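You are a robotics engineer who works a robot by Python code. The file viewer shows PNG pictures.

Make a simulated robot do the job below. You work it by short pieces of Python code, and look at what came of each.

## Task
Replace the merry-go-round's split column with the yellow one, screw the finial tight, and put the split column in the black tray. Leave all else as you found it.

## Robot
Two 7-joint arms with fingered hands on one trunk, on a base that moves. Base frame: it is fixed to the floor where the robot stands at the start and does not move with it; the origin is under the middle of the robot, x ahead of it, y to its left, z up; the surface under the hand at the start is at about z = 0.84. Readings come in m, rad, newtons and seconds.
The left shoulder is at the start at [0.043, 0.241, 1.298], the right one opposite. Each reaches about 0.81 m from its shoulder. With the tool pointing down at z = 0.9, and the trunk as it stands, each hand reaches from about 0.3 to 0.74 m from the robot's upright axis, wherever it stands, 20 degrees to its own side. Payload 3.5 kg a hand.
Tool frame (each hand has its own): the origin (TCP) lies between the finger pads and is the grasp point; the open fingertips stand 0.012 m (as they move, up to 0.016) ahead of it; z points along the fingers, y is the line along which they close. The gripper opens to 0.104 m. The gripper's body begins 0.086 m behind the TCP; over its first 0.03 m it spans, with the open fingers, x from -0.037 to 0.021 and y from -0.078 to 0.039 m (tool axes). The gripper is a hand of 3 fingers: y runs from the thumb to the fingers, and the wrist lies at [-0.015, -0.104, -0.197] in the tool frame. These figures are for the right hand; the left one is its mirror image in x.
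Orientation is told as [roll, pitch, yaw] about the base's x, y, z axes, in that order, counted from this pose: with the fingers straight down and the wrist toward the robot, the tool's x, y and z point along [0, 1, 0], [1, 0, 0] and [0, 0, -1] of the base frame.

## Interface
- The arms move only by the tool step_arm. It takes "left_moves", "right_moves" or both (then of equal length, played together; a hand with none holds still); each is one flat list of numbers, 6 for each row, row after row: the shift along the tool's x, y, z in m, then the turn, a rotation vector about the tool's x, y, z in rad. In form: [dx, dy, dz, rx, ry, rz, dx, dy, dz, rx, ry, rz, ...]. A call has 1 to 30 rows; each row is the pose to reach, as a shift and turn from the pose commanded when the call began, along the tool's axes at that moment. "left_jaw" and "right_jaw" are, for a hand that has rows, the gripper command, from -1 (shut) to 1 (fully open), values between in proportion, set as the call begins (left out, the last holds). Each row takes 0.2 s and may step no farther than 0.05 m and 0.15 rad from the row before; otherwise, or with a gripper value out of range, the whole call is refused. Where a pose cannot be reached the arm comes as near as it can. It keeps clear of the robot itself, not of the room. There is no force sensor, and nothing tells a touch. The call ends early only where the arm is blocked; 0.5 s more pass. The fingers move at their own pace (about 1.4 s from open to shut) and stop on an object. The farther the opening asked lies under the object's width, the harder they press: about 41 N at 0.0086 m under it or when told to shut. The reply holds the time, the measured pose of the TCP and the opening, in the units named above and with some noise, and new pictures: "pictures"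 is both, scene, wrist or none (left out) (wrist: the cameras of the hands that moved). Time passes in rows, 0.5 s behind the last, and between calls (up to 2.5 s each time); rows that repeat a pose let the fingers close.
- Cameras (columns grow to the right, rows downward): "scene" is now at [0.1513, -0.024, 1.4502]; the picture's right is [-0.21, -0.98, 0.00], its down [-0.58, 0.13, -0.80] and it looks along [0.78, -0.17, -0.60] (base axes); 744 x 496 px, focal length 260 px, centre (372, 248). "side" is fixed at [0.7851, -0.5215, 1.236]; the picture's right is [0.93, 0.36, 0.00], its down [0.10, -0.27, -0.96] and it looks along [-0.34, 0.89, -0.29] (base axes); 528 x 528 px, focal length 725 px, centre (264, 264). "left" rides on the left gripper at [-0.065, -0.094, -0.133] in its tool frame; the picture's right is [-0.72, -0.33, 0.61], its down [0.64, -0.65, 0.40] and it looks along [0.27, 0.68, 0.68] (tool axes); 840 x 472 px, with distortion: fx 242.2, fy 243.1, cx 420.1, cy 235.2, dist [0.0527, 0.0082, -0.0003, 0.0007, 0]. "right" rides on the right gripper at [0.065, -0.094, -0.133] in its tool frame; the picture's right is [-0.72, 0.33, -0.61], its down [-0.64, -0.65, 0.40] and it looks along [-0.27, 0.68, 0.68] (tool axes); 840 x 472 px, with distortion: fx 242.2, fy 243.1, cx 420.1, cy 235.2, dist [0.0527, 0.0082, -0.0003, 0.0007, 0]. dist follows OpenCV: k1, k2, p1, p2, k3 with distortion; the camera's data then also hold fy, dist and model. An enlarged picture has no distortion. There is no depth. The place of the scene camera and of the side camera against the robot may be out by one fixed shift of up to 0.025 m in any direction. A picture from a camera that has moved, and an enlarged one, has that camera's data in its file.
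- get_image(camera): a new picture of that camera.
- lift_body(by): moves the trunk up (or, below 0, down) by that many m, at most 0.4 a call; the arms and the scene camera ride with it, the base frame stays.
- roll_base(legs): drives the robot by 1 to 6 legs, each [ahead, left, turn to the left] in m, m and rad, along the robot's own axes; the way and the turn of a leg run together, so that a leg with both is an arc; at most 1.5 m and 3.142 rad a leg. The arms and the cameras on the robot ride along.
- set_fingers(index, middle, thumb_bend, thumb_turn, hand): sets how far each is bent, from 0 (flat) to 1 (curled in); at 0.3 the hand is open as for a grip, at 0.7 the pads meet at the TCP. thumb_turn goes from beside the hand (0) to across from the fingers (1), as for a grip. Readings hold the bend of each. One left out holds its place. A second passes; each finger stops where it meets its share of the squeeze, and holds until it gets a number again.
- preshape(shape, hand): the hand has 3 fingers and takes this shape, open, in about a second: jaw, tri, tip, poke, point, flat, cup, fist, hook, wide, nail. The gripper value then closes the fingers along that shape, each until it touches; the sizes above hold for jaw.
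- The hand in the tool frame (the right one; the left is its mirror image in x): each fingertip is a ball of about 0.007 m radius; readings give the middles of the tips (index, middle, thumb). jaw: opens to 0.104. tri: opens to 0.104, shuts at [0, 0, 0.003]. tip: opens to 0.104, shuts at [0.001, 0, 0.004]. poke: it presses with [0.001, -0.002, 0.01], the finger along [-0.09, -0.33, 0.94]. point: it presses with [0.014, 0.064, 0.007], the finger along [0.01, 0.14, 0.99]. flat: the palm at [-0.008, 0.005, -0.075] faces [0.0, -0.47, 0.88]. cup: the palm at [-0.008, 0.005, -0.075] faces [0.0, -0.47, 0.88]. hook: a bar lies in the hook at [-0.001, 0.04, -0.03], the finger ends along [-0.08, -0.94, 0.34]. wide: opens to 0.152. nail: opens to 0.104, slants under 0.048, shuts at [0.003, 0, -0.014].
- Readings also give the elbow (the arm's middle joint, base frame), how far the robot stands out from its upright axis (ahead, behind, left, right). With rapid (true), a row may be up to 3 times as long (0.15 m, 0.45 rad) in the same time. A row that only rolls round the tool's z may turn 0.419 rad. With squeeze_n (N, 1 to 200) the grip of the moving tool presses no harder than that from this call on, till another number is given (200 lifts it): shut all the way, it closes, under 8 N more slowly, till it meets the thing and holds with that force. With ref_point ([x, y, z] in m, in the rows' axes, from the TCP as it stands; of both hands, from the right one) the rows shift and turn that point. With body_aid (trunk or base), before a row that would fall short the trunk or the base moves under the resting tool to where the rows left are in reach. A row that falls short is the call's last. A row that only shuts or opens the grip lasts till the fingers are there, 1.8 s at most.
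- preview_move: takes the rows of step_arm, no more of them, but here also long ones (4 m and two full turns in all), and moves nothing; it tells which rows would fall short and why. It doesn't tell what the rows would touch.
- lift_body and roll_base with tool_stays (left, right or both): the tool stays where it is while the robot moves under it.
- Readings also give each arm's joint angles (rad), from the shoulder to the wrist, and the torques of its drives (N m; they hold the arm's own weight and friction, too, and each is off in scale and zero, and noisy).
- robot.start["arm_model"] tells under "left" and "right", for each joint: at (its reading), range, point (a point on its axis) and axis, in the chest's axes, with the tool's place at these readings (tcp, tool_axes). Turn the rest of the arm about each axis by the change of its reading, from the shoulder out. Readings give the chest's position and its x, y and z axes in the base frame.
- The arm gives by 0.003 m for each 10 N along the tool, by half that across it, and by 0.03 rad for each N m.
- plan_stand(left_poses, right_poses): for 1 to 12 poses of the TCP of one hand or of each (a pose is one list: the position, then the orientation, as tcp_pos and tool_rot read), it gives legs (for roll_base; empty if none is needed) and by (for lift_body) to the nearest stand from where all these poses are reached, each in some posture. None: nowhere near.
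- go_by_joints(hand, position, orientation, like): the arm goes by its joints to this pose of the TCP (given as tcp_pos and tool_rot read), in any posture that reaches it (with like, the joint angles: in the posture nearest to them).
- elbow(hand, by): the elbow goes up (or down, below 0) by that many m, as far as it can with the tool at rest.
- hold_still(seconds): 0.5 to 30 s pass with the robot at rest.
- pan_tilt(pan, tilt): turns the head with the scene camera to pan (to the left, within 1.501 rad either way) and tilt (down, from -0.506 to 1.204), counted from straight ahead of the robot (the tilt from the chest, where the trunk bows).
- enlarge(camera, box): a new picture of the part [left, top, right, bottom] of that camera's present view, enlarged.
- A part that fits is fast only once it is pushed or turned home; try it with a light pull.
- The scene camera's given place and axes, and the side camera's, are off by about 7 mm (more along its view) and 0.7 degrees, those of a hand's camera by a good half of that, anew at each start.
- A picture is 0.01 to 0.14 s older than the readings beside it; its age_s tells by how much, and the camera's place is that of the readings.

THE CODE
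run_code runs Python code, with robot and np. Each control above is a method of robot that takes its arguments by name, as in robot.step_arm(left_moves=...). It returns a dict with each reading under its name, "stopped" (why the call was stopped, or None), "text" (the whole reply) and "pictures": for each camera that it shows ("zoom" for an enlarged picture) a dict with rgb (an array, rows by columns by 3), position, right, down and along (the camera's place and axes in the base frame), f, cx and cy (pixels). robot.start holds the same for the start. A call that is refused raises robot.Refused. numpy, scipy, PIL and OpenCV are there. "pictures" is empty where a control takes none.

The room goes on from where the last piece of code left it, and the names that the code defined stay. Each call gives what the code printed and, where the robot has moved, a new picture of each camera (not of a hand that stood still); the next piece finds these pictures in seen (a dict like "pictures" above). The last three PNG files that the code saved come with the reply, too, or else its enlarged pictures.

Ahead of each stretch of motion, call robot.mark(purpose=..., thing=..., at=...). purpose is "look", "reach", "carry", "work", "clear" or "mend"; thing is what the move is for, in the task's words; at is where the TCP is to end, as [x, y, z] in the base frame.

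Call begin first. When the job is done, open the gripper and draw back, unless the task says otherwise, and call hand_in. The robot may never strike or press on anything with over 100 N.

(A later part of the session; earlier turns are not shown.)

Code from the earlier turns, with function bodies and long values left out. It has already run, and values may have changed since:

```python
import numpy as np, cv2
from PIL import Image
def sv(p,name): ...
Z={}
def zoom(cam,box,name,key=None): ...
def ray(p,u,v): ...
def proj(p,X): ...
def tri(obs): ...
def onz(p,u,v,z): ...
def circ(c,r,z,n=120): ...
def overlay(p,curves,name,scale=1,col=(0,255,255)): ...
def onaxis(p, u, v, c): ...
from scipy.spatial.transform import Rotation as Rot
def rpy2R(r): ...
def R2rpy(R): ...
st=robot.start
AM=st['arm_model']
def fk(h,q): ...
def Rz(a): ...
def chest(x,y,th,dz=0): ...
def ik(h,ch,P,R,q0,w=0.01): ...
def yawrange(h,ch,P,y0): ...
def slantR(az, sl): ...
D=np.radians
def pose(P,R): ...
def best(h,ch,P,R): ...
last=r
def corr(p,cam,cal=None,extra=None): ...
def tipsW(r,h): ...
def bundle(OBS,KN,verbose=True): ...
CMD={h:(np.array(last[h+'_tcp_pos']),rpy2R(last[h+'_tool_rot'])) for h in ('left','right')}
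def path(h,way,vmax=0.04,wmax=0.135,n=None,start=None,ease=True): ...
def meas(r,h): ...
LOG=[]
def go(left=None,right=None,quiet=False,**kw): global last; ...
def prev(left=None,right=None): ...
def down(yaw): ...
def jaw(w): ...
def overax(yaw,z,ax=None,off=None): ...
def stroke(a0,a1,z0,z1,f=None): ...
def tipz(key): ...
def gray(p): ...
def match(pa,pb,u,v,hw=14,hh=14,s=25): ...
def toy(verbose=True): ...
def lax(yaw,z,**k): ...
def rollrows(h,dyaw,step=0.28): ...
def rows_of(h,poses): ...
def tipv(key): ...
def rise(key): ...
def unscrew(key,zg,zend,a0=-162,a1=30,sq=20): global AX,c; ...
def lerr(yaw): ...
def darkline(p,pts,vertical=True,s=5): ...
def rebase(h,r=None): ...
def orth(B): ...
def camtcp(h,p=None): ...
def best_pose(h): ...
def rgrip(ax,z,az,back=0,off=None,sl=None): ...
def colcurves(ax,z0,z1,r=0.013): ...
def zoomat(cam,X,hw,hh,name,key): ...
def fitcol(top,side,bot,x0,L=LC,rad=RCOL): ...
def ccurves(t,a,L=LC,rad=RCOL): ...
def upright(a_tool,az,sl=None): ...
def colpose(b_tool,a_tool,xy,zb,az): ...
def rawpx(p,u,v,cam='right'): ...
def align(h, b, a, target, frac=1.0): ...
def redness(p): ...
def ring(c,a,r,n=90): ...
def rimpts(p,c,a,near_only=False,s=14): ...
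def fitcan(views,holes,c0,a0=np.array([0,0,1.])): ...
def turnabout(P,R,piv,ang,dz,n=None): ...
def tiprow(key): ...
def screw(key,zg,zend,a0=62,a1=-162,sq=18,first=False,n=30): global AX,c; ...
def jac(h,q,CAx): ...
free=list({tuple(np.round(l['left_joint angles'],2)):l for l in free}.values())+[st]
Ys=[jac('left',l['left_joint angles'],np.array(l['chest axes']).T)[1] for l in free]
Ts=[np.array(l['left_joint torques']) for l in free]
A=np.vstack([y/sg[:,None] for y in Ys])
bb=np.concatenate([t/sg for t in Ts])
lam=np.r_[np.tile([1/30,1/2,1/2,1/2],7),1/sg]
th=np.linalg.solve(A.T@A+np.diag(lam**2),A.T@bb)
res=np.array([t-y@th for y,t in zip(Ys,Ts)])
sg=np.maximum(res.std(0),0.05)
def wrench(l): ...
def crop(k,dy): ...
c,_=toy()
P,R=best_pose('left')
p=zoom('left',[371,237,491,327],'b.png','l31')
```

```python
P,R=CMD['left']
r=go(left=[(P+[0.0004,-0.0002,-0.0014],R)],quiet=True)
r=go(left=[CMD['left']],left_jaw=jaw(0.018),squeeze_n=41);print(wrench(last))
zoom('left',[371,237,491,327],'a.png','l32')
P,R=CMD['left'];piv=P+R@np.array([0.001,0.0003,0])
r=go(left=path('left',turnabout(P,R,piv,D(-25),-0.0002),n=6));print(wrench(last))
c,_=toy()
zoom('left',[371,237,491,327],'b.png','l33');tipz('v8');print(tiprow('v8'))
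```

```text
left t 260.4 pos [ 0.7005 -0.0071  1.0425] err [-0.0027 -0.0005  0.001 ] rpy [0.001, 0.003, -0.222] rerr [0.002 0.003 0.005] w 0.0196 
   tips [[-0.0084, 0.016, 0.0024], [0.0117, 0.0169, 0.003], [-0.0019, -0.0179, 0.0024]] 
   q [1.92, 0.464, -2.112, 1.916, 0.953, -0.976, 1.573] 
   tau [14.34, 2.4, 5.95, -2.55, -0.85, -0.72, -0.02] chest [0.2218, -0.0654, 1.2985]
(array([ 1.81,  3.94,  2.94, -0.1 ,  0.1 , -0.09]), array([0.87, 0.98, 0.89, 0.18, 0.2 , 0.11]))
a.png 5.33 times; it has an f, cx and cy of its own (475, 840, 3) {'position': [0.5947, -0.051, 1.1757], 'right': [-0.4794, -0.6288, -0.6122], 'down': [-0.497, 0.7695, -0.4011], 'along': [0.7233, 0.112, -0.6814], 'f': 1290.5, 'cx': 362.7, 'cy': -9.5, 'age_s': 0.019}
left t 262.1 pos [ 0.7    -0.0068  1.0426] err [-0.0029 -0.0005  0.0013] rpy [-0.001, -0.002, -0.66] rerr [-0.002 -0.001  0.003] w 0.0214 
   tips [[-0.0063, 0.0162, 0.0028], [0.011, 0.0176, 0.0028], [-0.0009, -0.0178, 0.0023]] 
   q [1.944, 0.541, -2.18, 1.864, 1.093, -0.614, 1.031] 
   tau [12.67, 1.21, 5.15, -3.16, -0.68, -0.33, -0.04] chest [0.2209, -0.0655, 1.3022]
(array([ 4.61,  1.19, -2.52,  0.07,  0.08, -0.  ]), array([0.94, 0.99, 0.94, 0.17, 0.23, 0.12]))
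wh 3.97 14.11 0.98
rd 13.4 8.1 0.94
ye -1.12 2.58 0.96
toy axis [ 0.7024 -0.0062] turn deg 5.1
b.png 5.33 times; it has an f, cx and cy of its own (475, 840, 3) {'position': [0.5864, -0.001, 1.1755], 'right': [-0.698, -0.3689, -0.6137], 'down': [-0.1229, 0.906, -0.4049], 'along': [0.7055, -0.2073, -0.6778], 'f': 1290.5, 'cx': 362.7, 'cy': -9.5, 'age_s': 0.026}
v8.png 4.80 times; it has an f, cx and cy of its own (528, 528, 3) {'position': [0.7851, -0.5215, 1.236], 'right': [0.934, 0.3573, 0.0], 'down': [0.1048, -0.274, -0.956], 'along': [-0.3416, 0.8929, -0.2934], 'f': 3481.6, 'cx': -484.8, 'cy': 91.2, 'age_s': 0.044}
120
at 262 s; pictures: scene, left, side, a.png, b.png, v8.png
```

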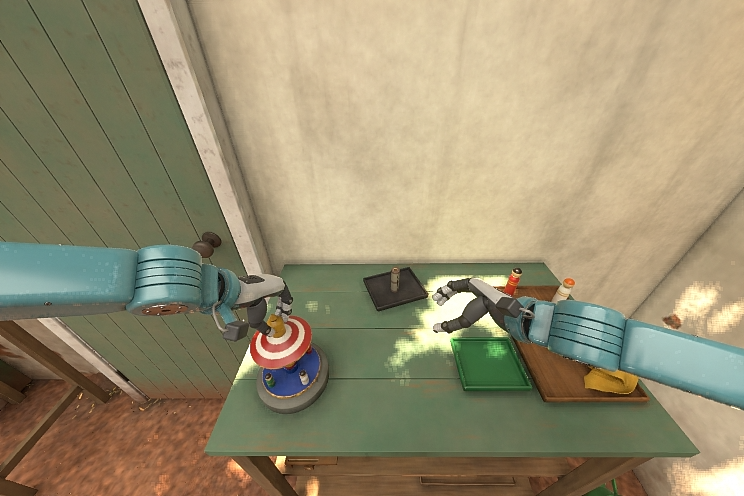

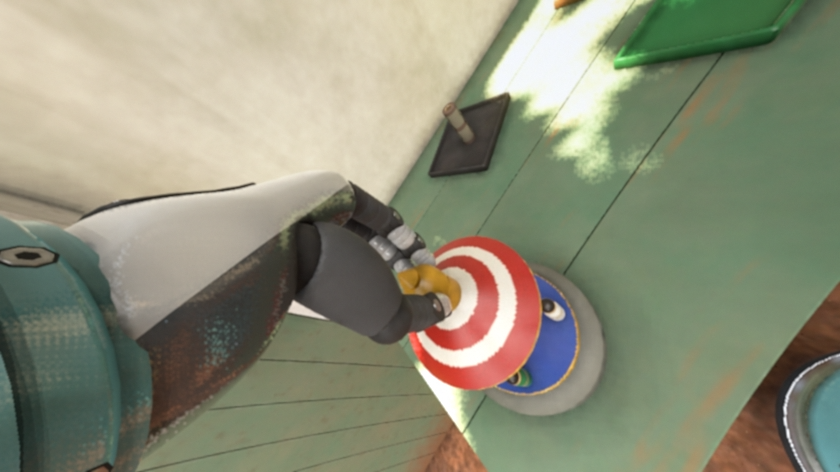

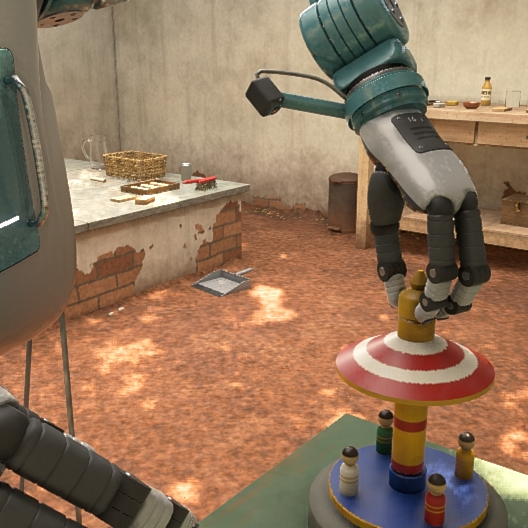

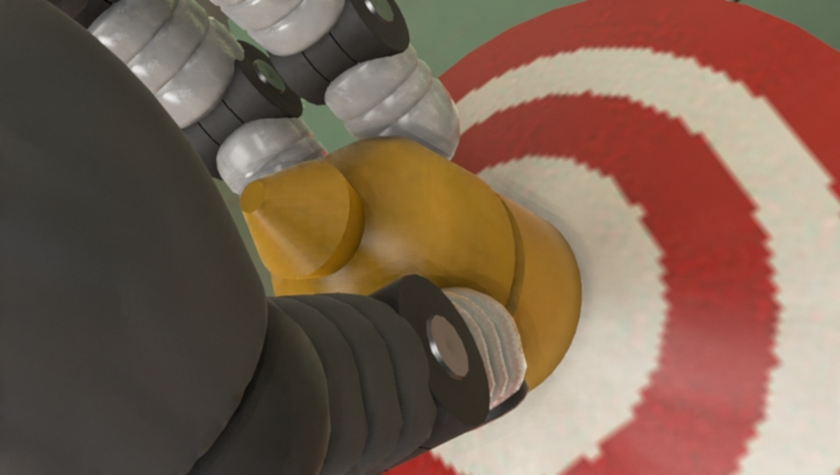

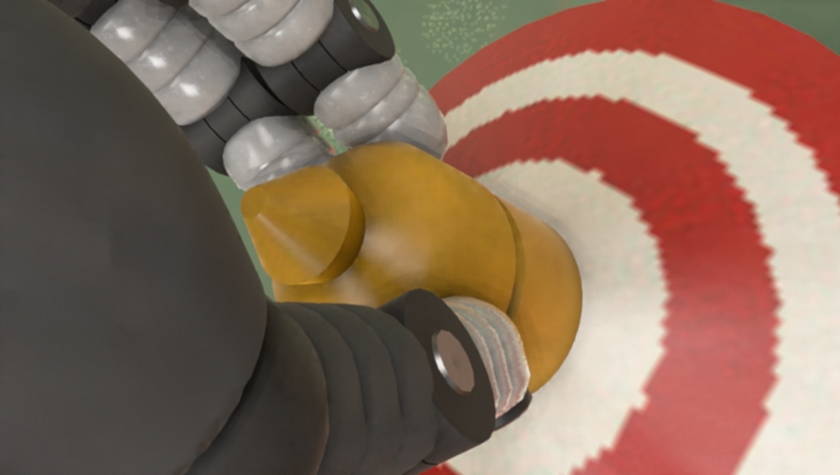

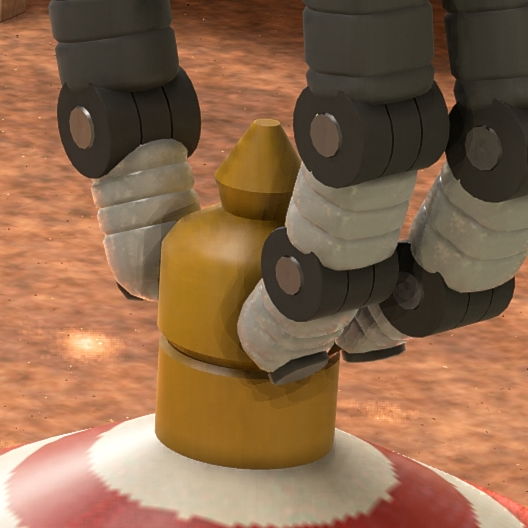

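```python
def toyang():
    import io,contextlib
    s=io.StringIO()
    with contextlib.redirect_stdout(s): c,_=toy(False)
    return c,float(s.getvalue().split()[-1])
def tighten(deg,key):
    P,R=CMD['left']
    r=go(left=path('left',turnabout(P,R,piv,D(-deg),-0.0001),n=4))
    c,ang=toyang();w=wrench(last)[0];print('wrench',w,'toy',np.round(c,4),ang)
    zoom('left',[371,237,491,327],key+'.png',key);return ang,w
for k in range(3):
    ang,w=tighten(20,'w%d'%k)
    tp=np.array(last['left_fingertips'])
    if ang<4.3 or w[5]<-0.2 or abs(tp[0,1]-tp[1,1])>0.005: break
tipz('v9');print(tiprow('v9'))
```

```text
left t 263.4 pos [ 0.7003 -0.0081  1.0425] err [-0.0024 -0.0021  0.0013] rpy [-0.004, 0.002, -1.007] rerr [-0.     0.004  0.005] w 0.0202 
   tips [[-0.0078, 0.0162, 0.0045], [0.0111, 0.0173, 0.0041], [-0.0017, -0.0189, 0.0024]] 
   q [1.874, 0.588, -2.112, 1.74, 1.585, -0.503, 0.208] 
   tau [13.02, 1.08, 6.1, -3.19, -0.63, 0.6, -0.13] chest [0.2194, -0.0654, 1.3034]
wrench [ 5.56  0.4  -2.4  -0.04  0.15 -0.17] toy [ 0.7024 -0.0062] 5.1
w0.png 5.33 times; it has an f, cx and cy of its own (475, 840, 3) {'position': [0.597, 0.0382, 1.1746], 'right': [-0.7841, -0.1094, -0.6109], 'down': [0.1929, 0.8927, -0.4073], 'along': [0.5899, -0.4371, -0.6788], 'f': 1290.5, 'cx': 362.7, 'cy': -9.5, 'age_s': 0.031}
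left t 264.7 pos [ 0.6989 -0.0056  1.0436] err [-0.0038  0.      0.0025] rpy [-0.002, -0.003, -1.354] rerr [-0.003  0.001  0.007] w 0.0212 
   tips [[-0.0064, 0.0157, 0.0031], [0.0102, 0.0166, 0.0031], [-0.0011, -0.0182, 0.0028]] 
   q [1.705, 0.611, -1.885, 1.576, 1.958, -0.71, -0.538] 
   tau [13.81, 0.54, 6.99, -2.6, -0.57, 1.02, -0.18] chest [0.2194, -0.0655, 1.3034]
wrench [ 6.56 -1.04 -2.04  0.18  0.29 -0.27] toy [ 0.7024 -0.0062] 5.1
w1.png 5.33 times; it has an f, cx and cy of its own (475, 840, 3) {'position': [0.6171, 0.0718, 1.1753], 'right': [-0.7739, 0.1624, -0.6121], 'down': [0.4845, 0.7742, -0.4073], 'along': [0.4077, -0.6118, -0.6778], 'f': 1290.5, 'cx': 362.7, 'cy': -9.5, 'age_s': 0.037}
v9.png 4.80 times; it has an f, cx and cy of its own (528, 528, 3) {'position': [0.7851, -0.5215, 1.236], 'right': [0.934, 0.3573, 0.0], 'down': [0.1048, -0.274, -0.956], 'along': [-0.3416, 0.8929, -0.2934], 'f': 3481.6, 'cx': -484.8, 'cy': 91.2, 'age_s': 0.021}
117
at 265 s; pictures: scene, left, side, w0.png, w1.png, v9.png
```

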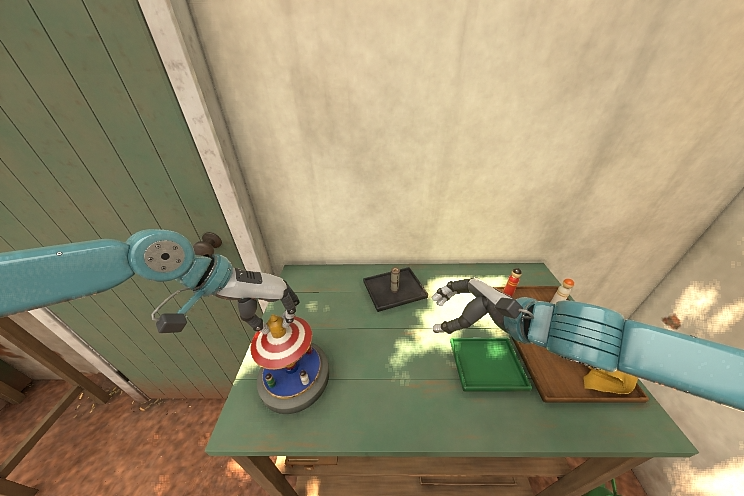

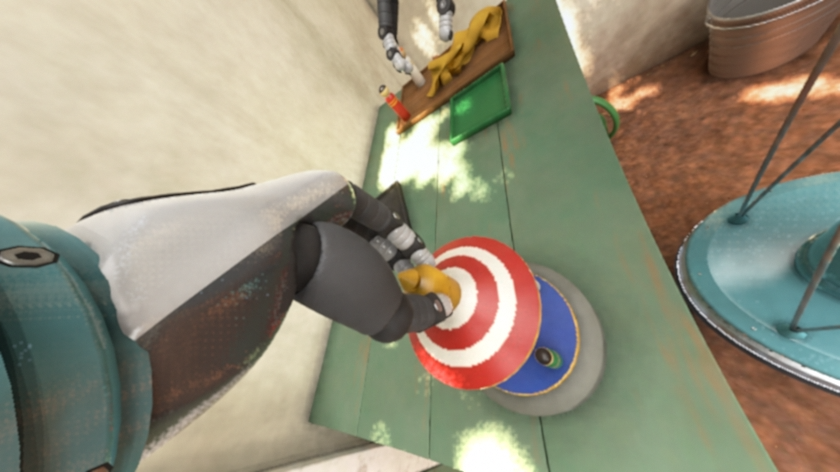

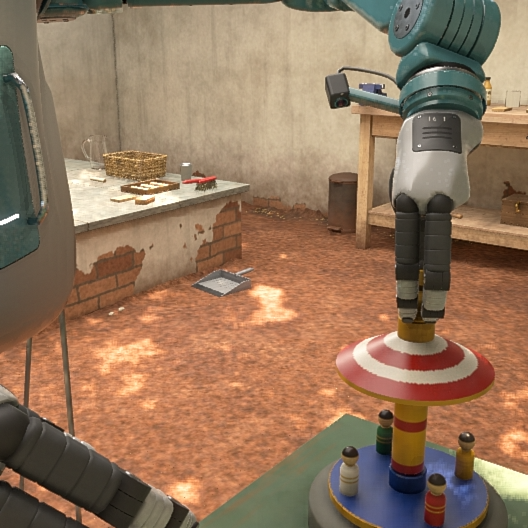

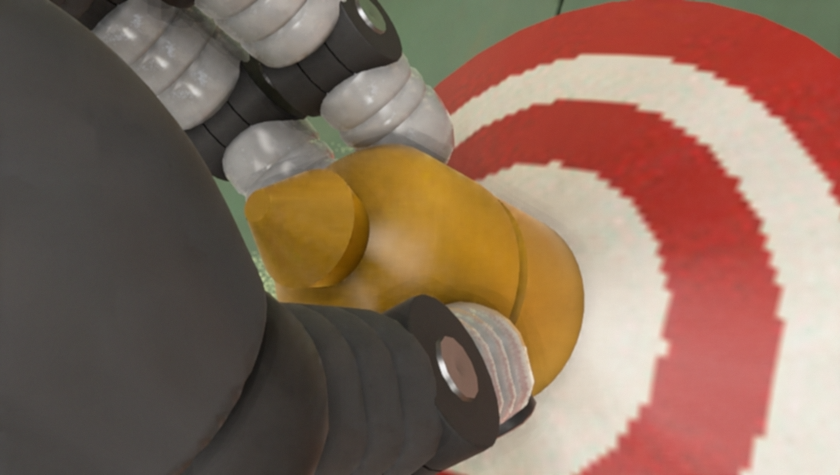

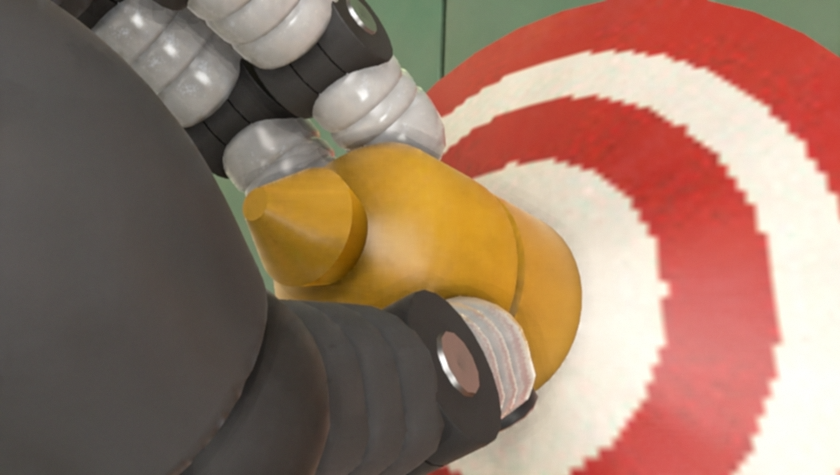

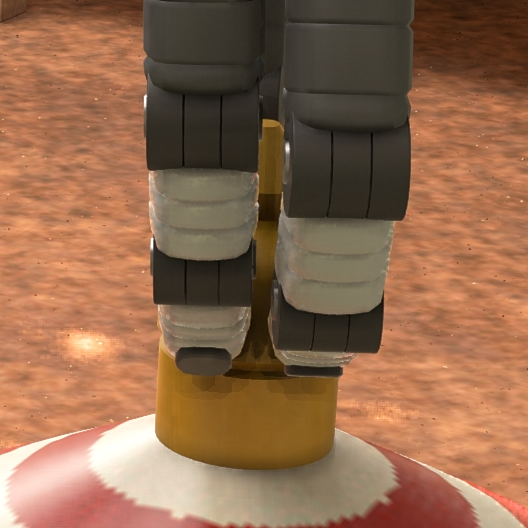

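```python
def tighten(deg,key,shift=(0,0,0)):
    global piv
    P,R=CMD['left'];w=turnabout(P,R,piv,D(-deg),0);n=len(w)
    w=[(p+np.array(shift)*(i+1)/n,r_) for i,(p,r_) in enumerate(w)];piv=piv+np.array(shift)
    r=go(left=path('left',w,n=4))
    c,ang=toyang();w=wrench(last)[0];print('wrench',w,'toy',np.round(c,4),ang)
    zoom('left',[371,237,491,327],key+'.png',key);return ang,w
for k in range(2,4):
    ang,w=tighten(20,'w%d'%k,(-0.0022,0,0.0003) if k==2 else (0,0,0))
    tp=np.array(last['left_fingertips'])
    if ang<4.3 or abs(last['left_joint torques'][6])>0.35 or abs(tp[0,1]-tp[1,1])>0.005: break
tipz('v10');print(tiprow('v10'))
```

```text
left t 265.9 pos [ 0.7001 -0.005   1.042 ] err [-0.0005  0.0003  0.0006] rpy [-0.001, -0.006, -1.695] rerr [-0.006  0.002  0.015] w 0.0214 
   tips [[-0.0062, 0.0162, 0.0041], [0.0102, 0.0166, 0.0031], [-0.0014, -0.0179, 0.002]] 
   q [1.595, 0.548, -1.723, 1.382, 2.122, -0.986, -1.018] 
   tau [13.76, -0.19, 7.07, -0.09, 0.48, 0.53, -0.16] chest [0.2209, -0.0652, 1.3042]
wrench [ 1.63 -1.48 -0.91 -0.15  0.15 -0.34] toy [ 0.7024 -0.0062] 5.1
w2.png 5.33 times; it has an f, cx and cy of its own (475, 840, 3) {'position': [0.6478, 0.0964, 1.174], 'right': [-0.6747, 0.4108, -0.6132], 'down': [0.7159, 0.5663, -0.4083], 'along': [0.1795, -0.7146, -0.6761], 'f': 1290.5, 'cx': 362.7, 'cy': -9.5, 'age_s': 0.024}
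left t 266.9 pos [ 0.6985 -0.005   1.0426] err [-0.0023 -0.      0.0012] rpy [-0.001, -0.004, -2.044] rerr [-0.003  0.003  0.015] w 0.0211 
   tips [[-0.0061, 0.0169, 0.0034], [0.0102, 0.0166, 0.0031], [-0.0033, -0.0172, 0.0031]] 
   q [1.567, 0.422, -1.672, 1.148, 2.215, -1.272, -1.407] 
   tau [14.87, -0.98, 6.57, 0.07, 0.76, 0.44, -0.27] chest [0.22, -0.0652, 1.3025]
wrench [ 2.18 -2.74 -0.88 -0.07  0.21 -0.44] toy [ 0.7023 -0.0062] 5.3
w3.png 5.33 times; it has an f, cx and cy of its own (475, 840, 3) {'position': [0.6854, 0.1098, 1.1757], 'right': [-0.4934, 0.6165, -0.6136], 'down': [0.8666, 0.287, -0.4084], 'along': [-0.0757, -0.7332, -0.6759], 'f': 1290.5, 'cx': 362.7, 'cy': -9.5, 'age_s': 0.045}
v10.png 4.80 times; it has an f, cx and cy of its own (528, 528, 3) {'position': [0.7851, -0.5215, 1.236], 'right': [0.934, 0.3573, 0.0], 'down': [0.1048, -0.274, -0.956], 'along': [-0.3416, 0.8929, -0.2934], 'f': 3481.6, 'cx': -484.8, 'cy': 91.2, 'age_s': 0.03}
121
at 267 s; pictures: scene, left, side, w2.png, w3.png, v10.png
```

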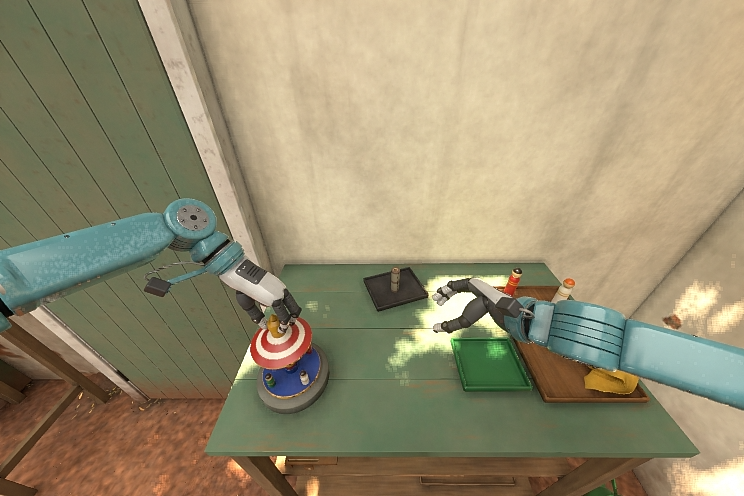

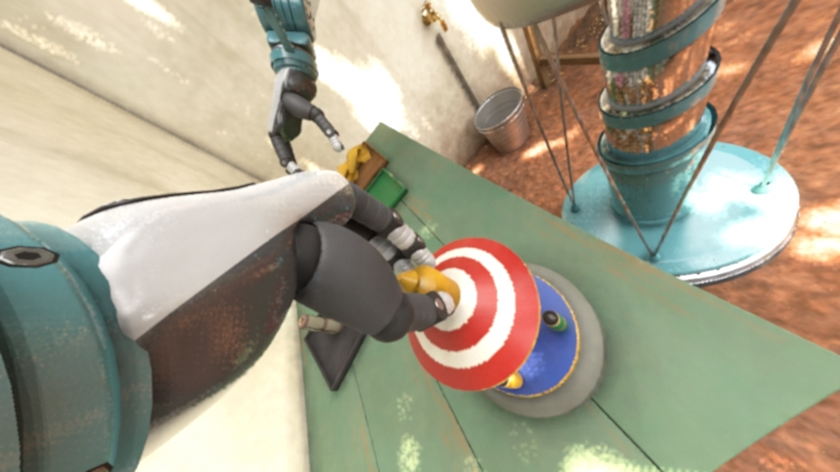

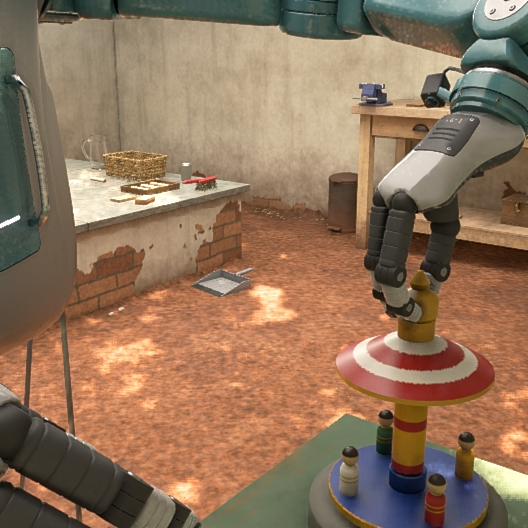

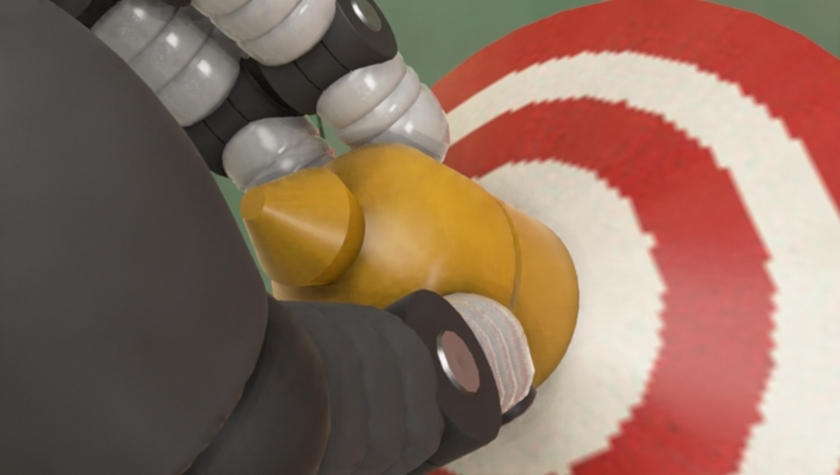

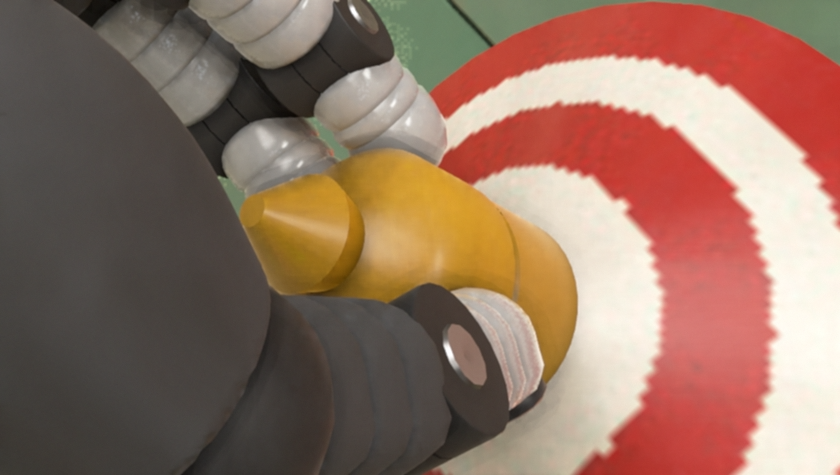

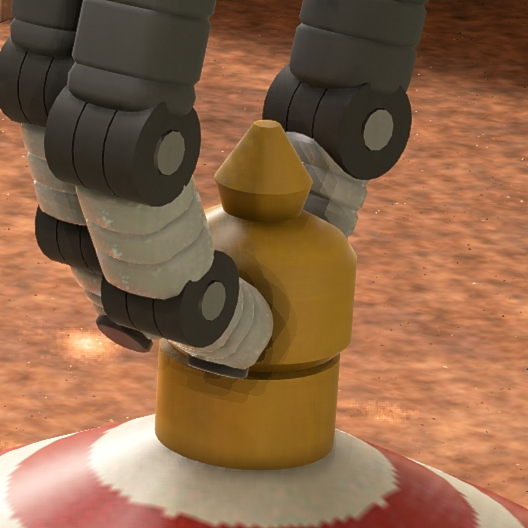

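```python
def hp(k,box,sc=3):
    im=np.asarray(Z[k]['rgb']).astype(np.float32)[box[1]:box[3],box[0]:box[2]]
    g=np.log(im[...,0]+im[...,1]+10);h=cv2.GaussianBlur(g,(0,0),1.5)-cv2.GaussianBlur(g,(0,0),9)
    return cv2.resize(np.clip(128+h*2500,0,255).astype(np.uint8),None,fx=sc,fy=sc,interpolation=cv2.INTER_CUBIC)
bx=(230,130,590,330)
Image.fromarray(np.vstack([np.hstack([hp(a,bx,2),hp(b,bx,2)]) for a,b in (('l32','l33'),('w0','w1'),('w2','w3'))])).save('a.png')
bx=(140,110,370,480)
Image.fromarray(np.hstack([hp(k,bx,2) for k in ('v7b','v8','v10')])).save('b.png')
def crop2(k,dy): return cv2.resize(np.asarray(Z[k]['rgb']).astype(np.uint8)[dy-45:dy+25,250:360],None,fx=7,fy=7,interpolation=cv2.INTER_CUBIC)
Image.fromarray(np.vstack([crop2('side_top',310),crop2('v7b',374),crop2('v10',374)])).save('c.png')
```

```text
at 267 s; pictures: a.png, b.png, c.png
```

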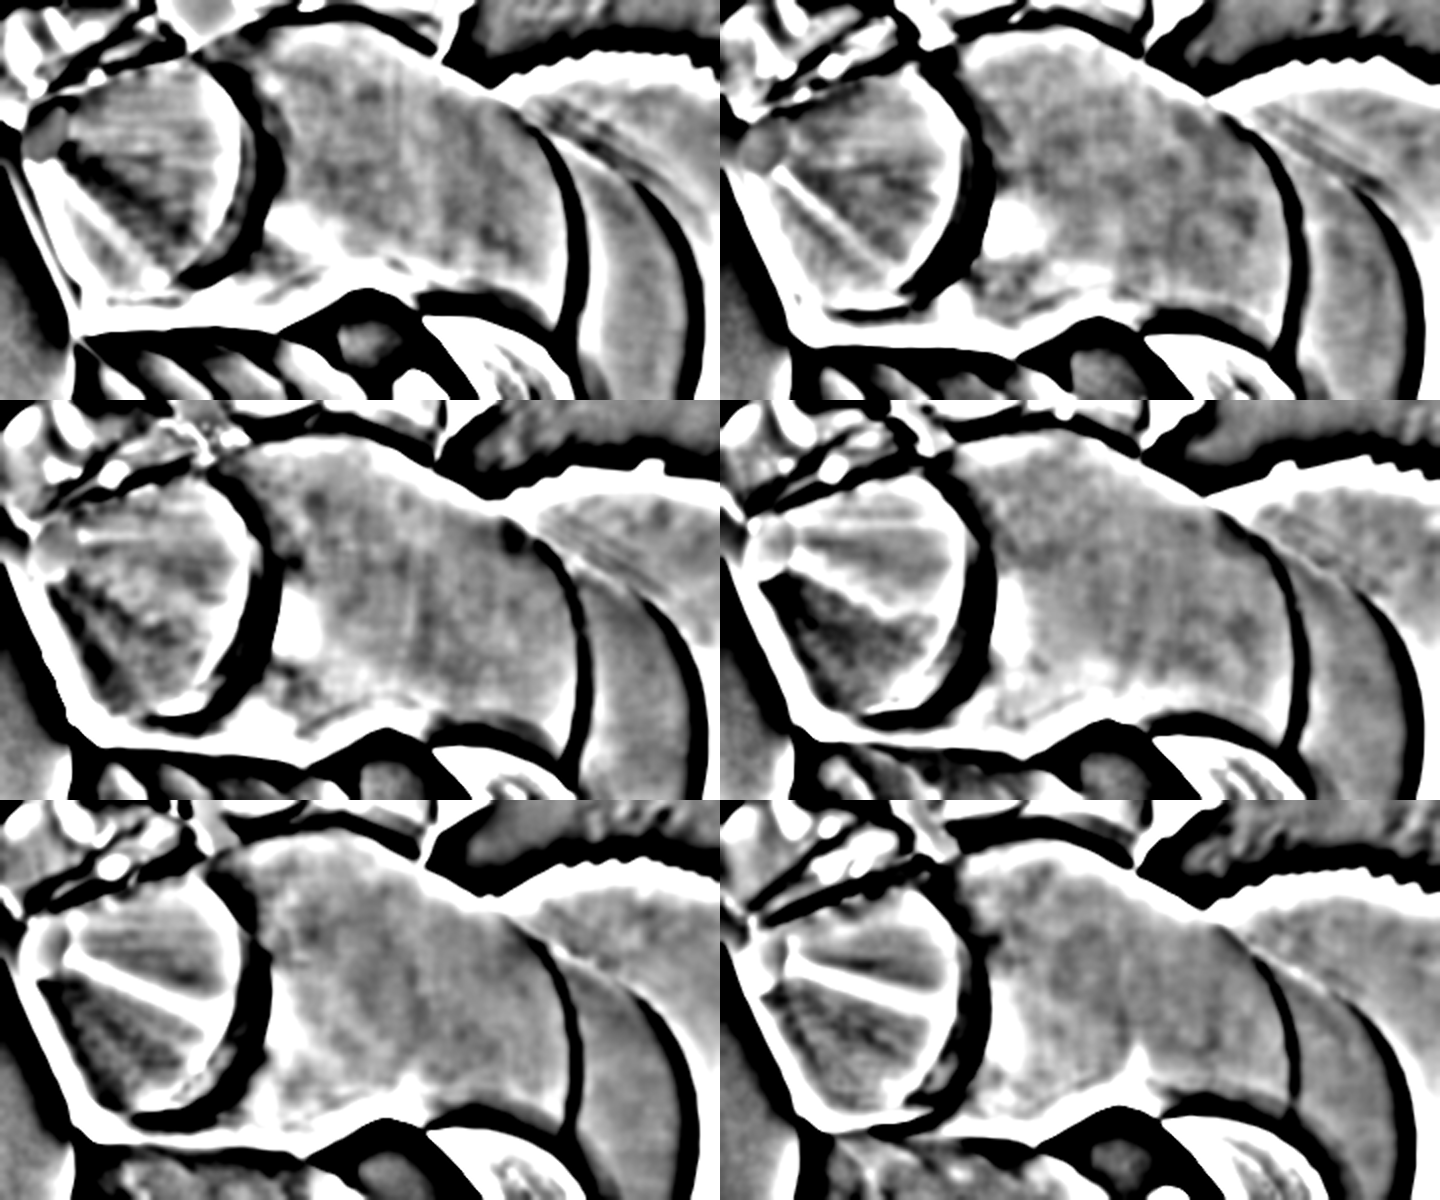

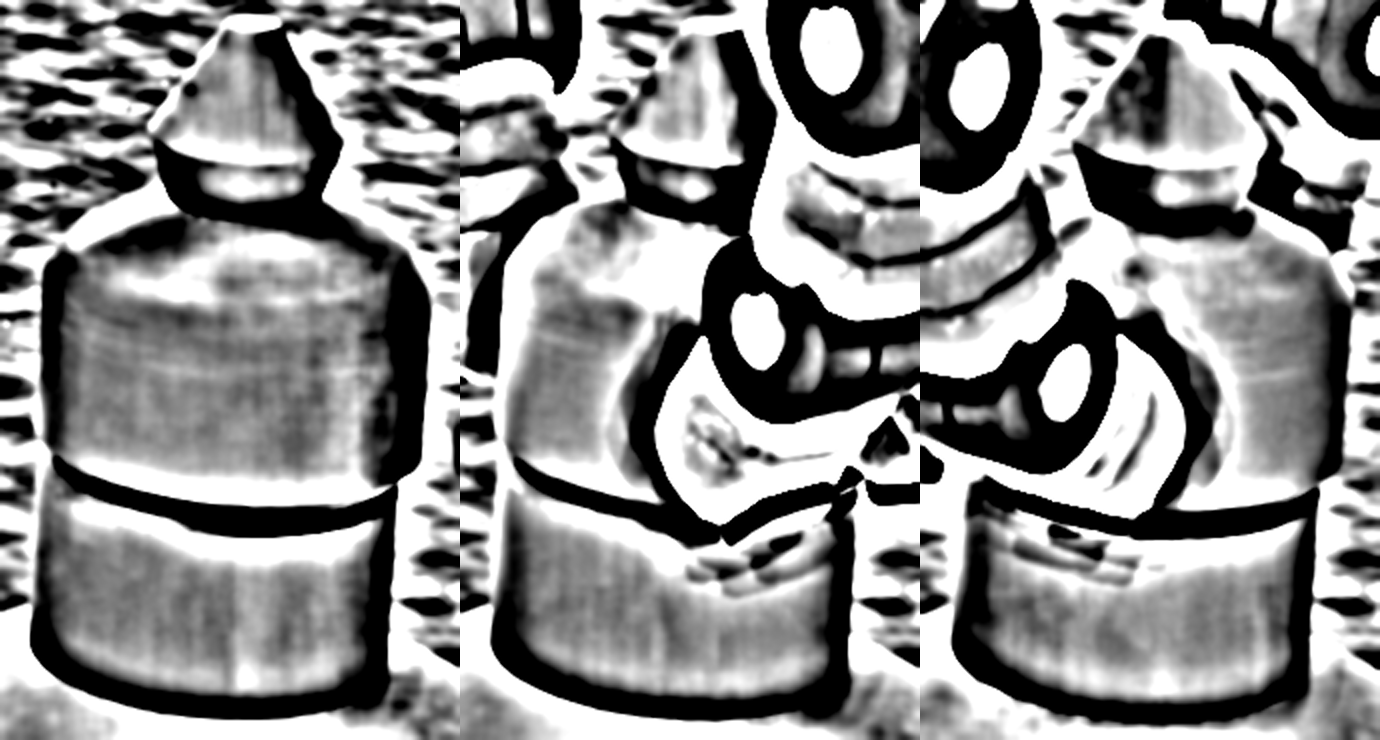

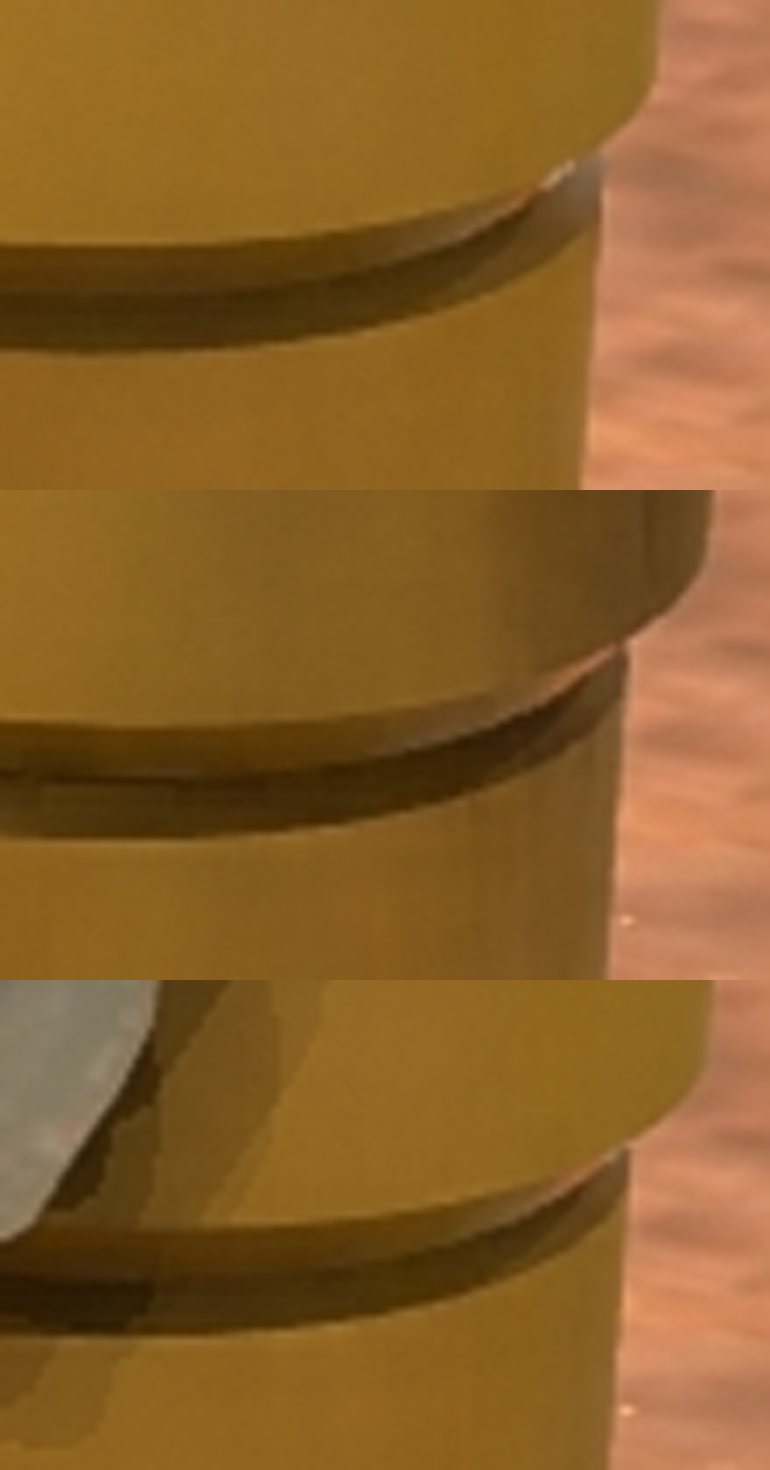

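```python
ang,w=tighten(20,'w4',(-0.0008,0.0006,0))
tipz('v11');print(tiprow('v11'))
def edges(k):
    g=np.asarray(Z[k]['rgb']).astype(np.float32)[...,0];out=[]
    for u0,u1 in ((290,300),(305,315)):
        pr=g[340:385,u0:u1].mean(1);d=np.diff(pr);i=d.argmin();j=d.argmax()
        cen=lambda i,s:(np.arange(i-2,i+3)*np.maximum(s*d[i-2:i+3],0)).sum()/np.maximum(s*d[i-2:i+3],0).sum()
        out+=[round(340+cen(i,-1),2),round(340+cen(j,1),2)]
    return out
def tiptop(k):
    im=np.asarray(Z[k]['rgb']).astype(np.float32)[108:135,261:271];s=((im[...,1]-im[...,2])/(im.sum(2))).mean(1);d=np.diff(s);i=d[:16].argmax();w=np.maximum(d[i-2:i+3],0);return round(108+(np.arange(i-2,i+3)*w).sum()/w.sum(),2)
for k in ('v6','v7b','v10','v11'): print(k,edges(k),tiptop(k))
```

```text
left t 268.2 pos [ 0.701  -0.0012  1.0421] err [0.0007 0.003  0.0007] rpy [-0.002, 0.001, -2.398] rerr [0.002 0.001 0.011] w 0.0188 
   tips [[-0.0063, 0.0081, 0.0005], [0.0103, 0.0162, 0.0035], [0.0044, -0.0152, 0.0022]] 
   q [1.548, 0.258, -1.637, 0.874, 2.199, -1.567, -1.766] 
   tau [15.14, -3.68, 6.61, 2.12, 2.12, 0.57, 0.03] chest [0.2217, -0.0632, 1.3015]
wrench [-2.98 -8.03  0.03  0.02 -0.13  0.03] toy [ 0.715  -0.0111] -5.0
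w4.png 5.33 times; it has an f, cx and cy of its own (475, 840, 3) {'position': [0.7279, 0.1105, 1.1744], 'right': [-0.2467, 0.7515, -0.6118], 'down': [0.9142, -0.029, -0.4042], 'along': [-0.3215, -0.659, -0.6799], 'f': 1290.5, 'cx': 362.7, 'cy': -9.5, 'age_s': 0.034}
v11.png 4.80 times; it has an f, cx and cy of its own (528, 528, 3) {'position': [0.7851, -0.5215, 1.236], 'right': [0.934, 0.3573, 0.0], 'down': [0.1048, -0.274, -0.956], 'along': [-0.3416, 0.8929, -0.2934], 'f': 3481.6, 'cx': -484.8, 'cy': 91.2, 'age_s': 0.019}
259
v6 [np.float64(359.86), np.float64(376.2), np.float64(357.7), np.float64(373.68)] 123.46
v7b [np.float64(360.94), np.float64(376.08), np.float64(364.73), np.float64(373.41)] 116.5
v10 [np.float64(362.84), np.float64(377.22), np.float64(360.87), np.float64(374.42)] 116.87
Traceback (most recent call last):
  File "code77", line 13, in <module>
    for k in ('v6','v7b','v10','v11'): print(k,edges(k),tiptop(k))
                                               ~~~~~^^^
  File "code77", line 9, in edges
    out+=[round(340+cen(i,-1),2),round(340+cen(j,1),2)]
                    ~~~^^^^^^
  File "code77", line 8, in <lambda>
    cen=lambda i,s:(np.arange(i-2,i+3)*np.maximum(s*d[i-2:i+3],0)).sum()/np.maximum(s*d[i-2:i+3],0).sum()
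                    ~~~~~~~~~~~~~~~~~~^~~~~~~~~~~~~~~~~~~~~~~~~~~
ValueError: operands could not be broadcast together with shapes (5,) (3,)
at 268 s; pictures: scene, left, side, w4.png, v11.png
```

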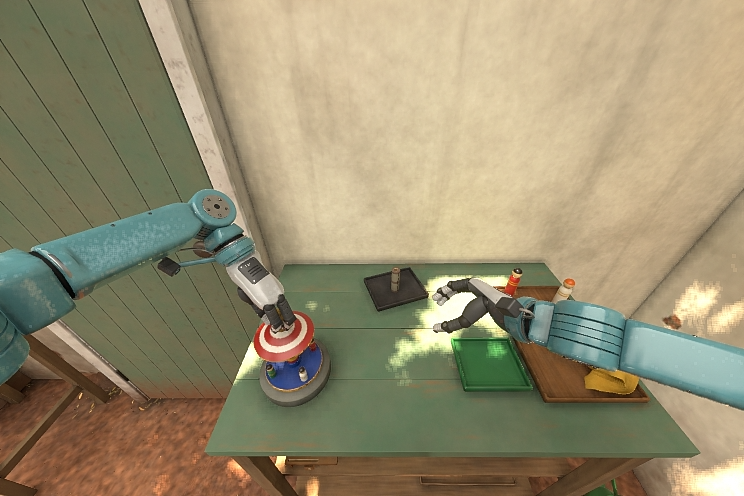

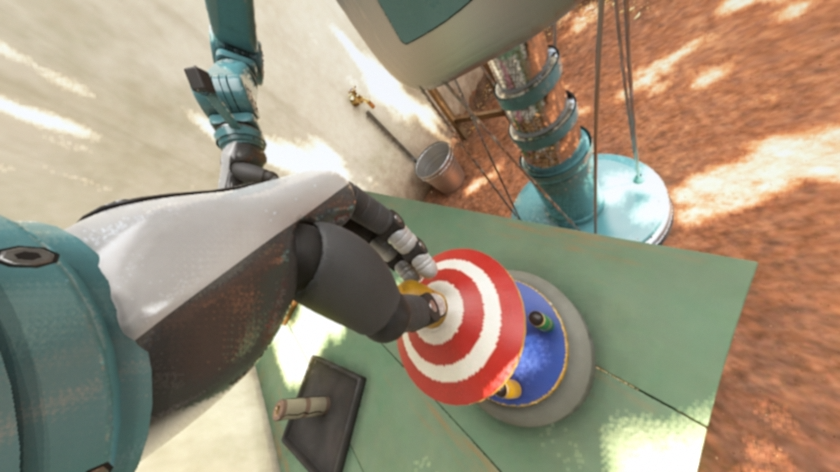

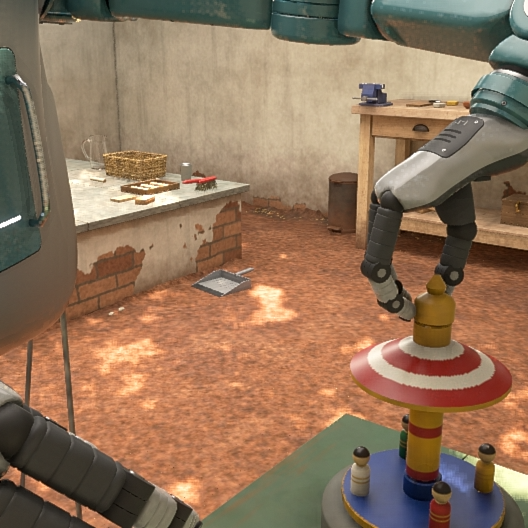

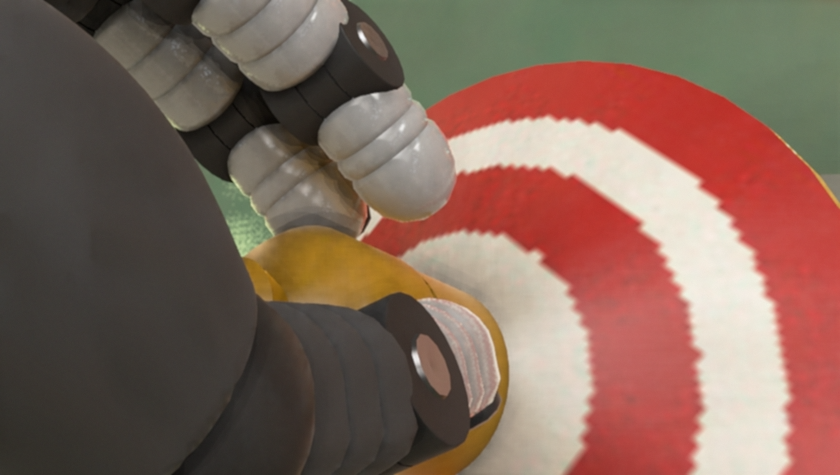

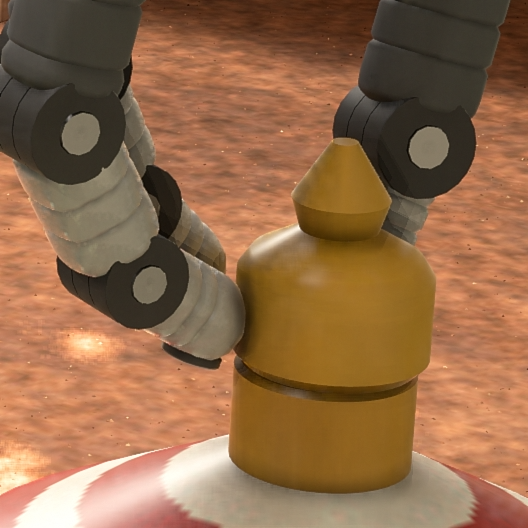

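```python
robot.mark(purpose='clear',thing='finial',at=[0.62,0.16,1.13])
r=go(left=[CMD['left']],left_jaw=jaw(0.07))
p=zoom('side',[310,250,528,528],'a.png','e1')
p=zoom('side',[385,255,495,365],'b.png','e2')
p=zoomat('scene',[0.715,-0.011,0.95],78,52,'c.png','e3')
print(wrench(last))
```

```text
left t 270.1 pos [ 0.6984 -0.0048  1.0418] err [-0.0019 -0.0006  0.0004] rpy [0.0, -0.001, -2.402] rerr [-0.001  0.001  0.007] w 0.0676 
   tips [[-0.0056, 0.0419, 0.0039], [0.011, 0.0423, 0.0039], [0.0002, -0.0433, 0.0028]] 
   q [1.548, 0.253, -1.637, 0.876, 2.203, -1.566, -1.765] 
   tau [15.18, 0.61, 5.27, 0.3, 0.59, -0.23, 0.15] chest [0.2215, -0.0647, 1.3028]
a.png 1.90 times; it has an f, cx and cy of its own (528, 528, 3) {'position': [0.7851, -0.5215, 1.236], 'right': [0.934, 0.3573, 0.0], 'down': [0.1048, -0.274, -0.956], 'along': [-0.3416, 0.8929, -0.2934], 'f': 1377.6, 'cx': 26.6, 'cy': 26.6, 'age_s': 0.043}
b.png 4.80 times; it has an f, cx and cy of its own (528, 528, 3) {'position': [0.7851, -0.5215, 1.236], 'right': [0.934, 0.3573, 0.0], 'down': [0.1048, -0.274, -0.956], 'along': [-0.3416, 0.8929, -0.2934], 'f': 3481.6, 'cx': -580.8, 'cy': 43.2, 'age_s': 0.043}
(array([-1.27,  0.24,  0.01, -0.04, -0.13,  0.1 ]), array([1.27, 0.67, 0.65, 0.16, 0.26, 0.13]))
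at 270 s; pictures: scene, left, side, a.png, b.png, c.png
```

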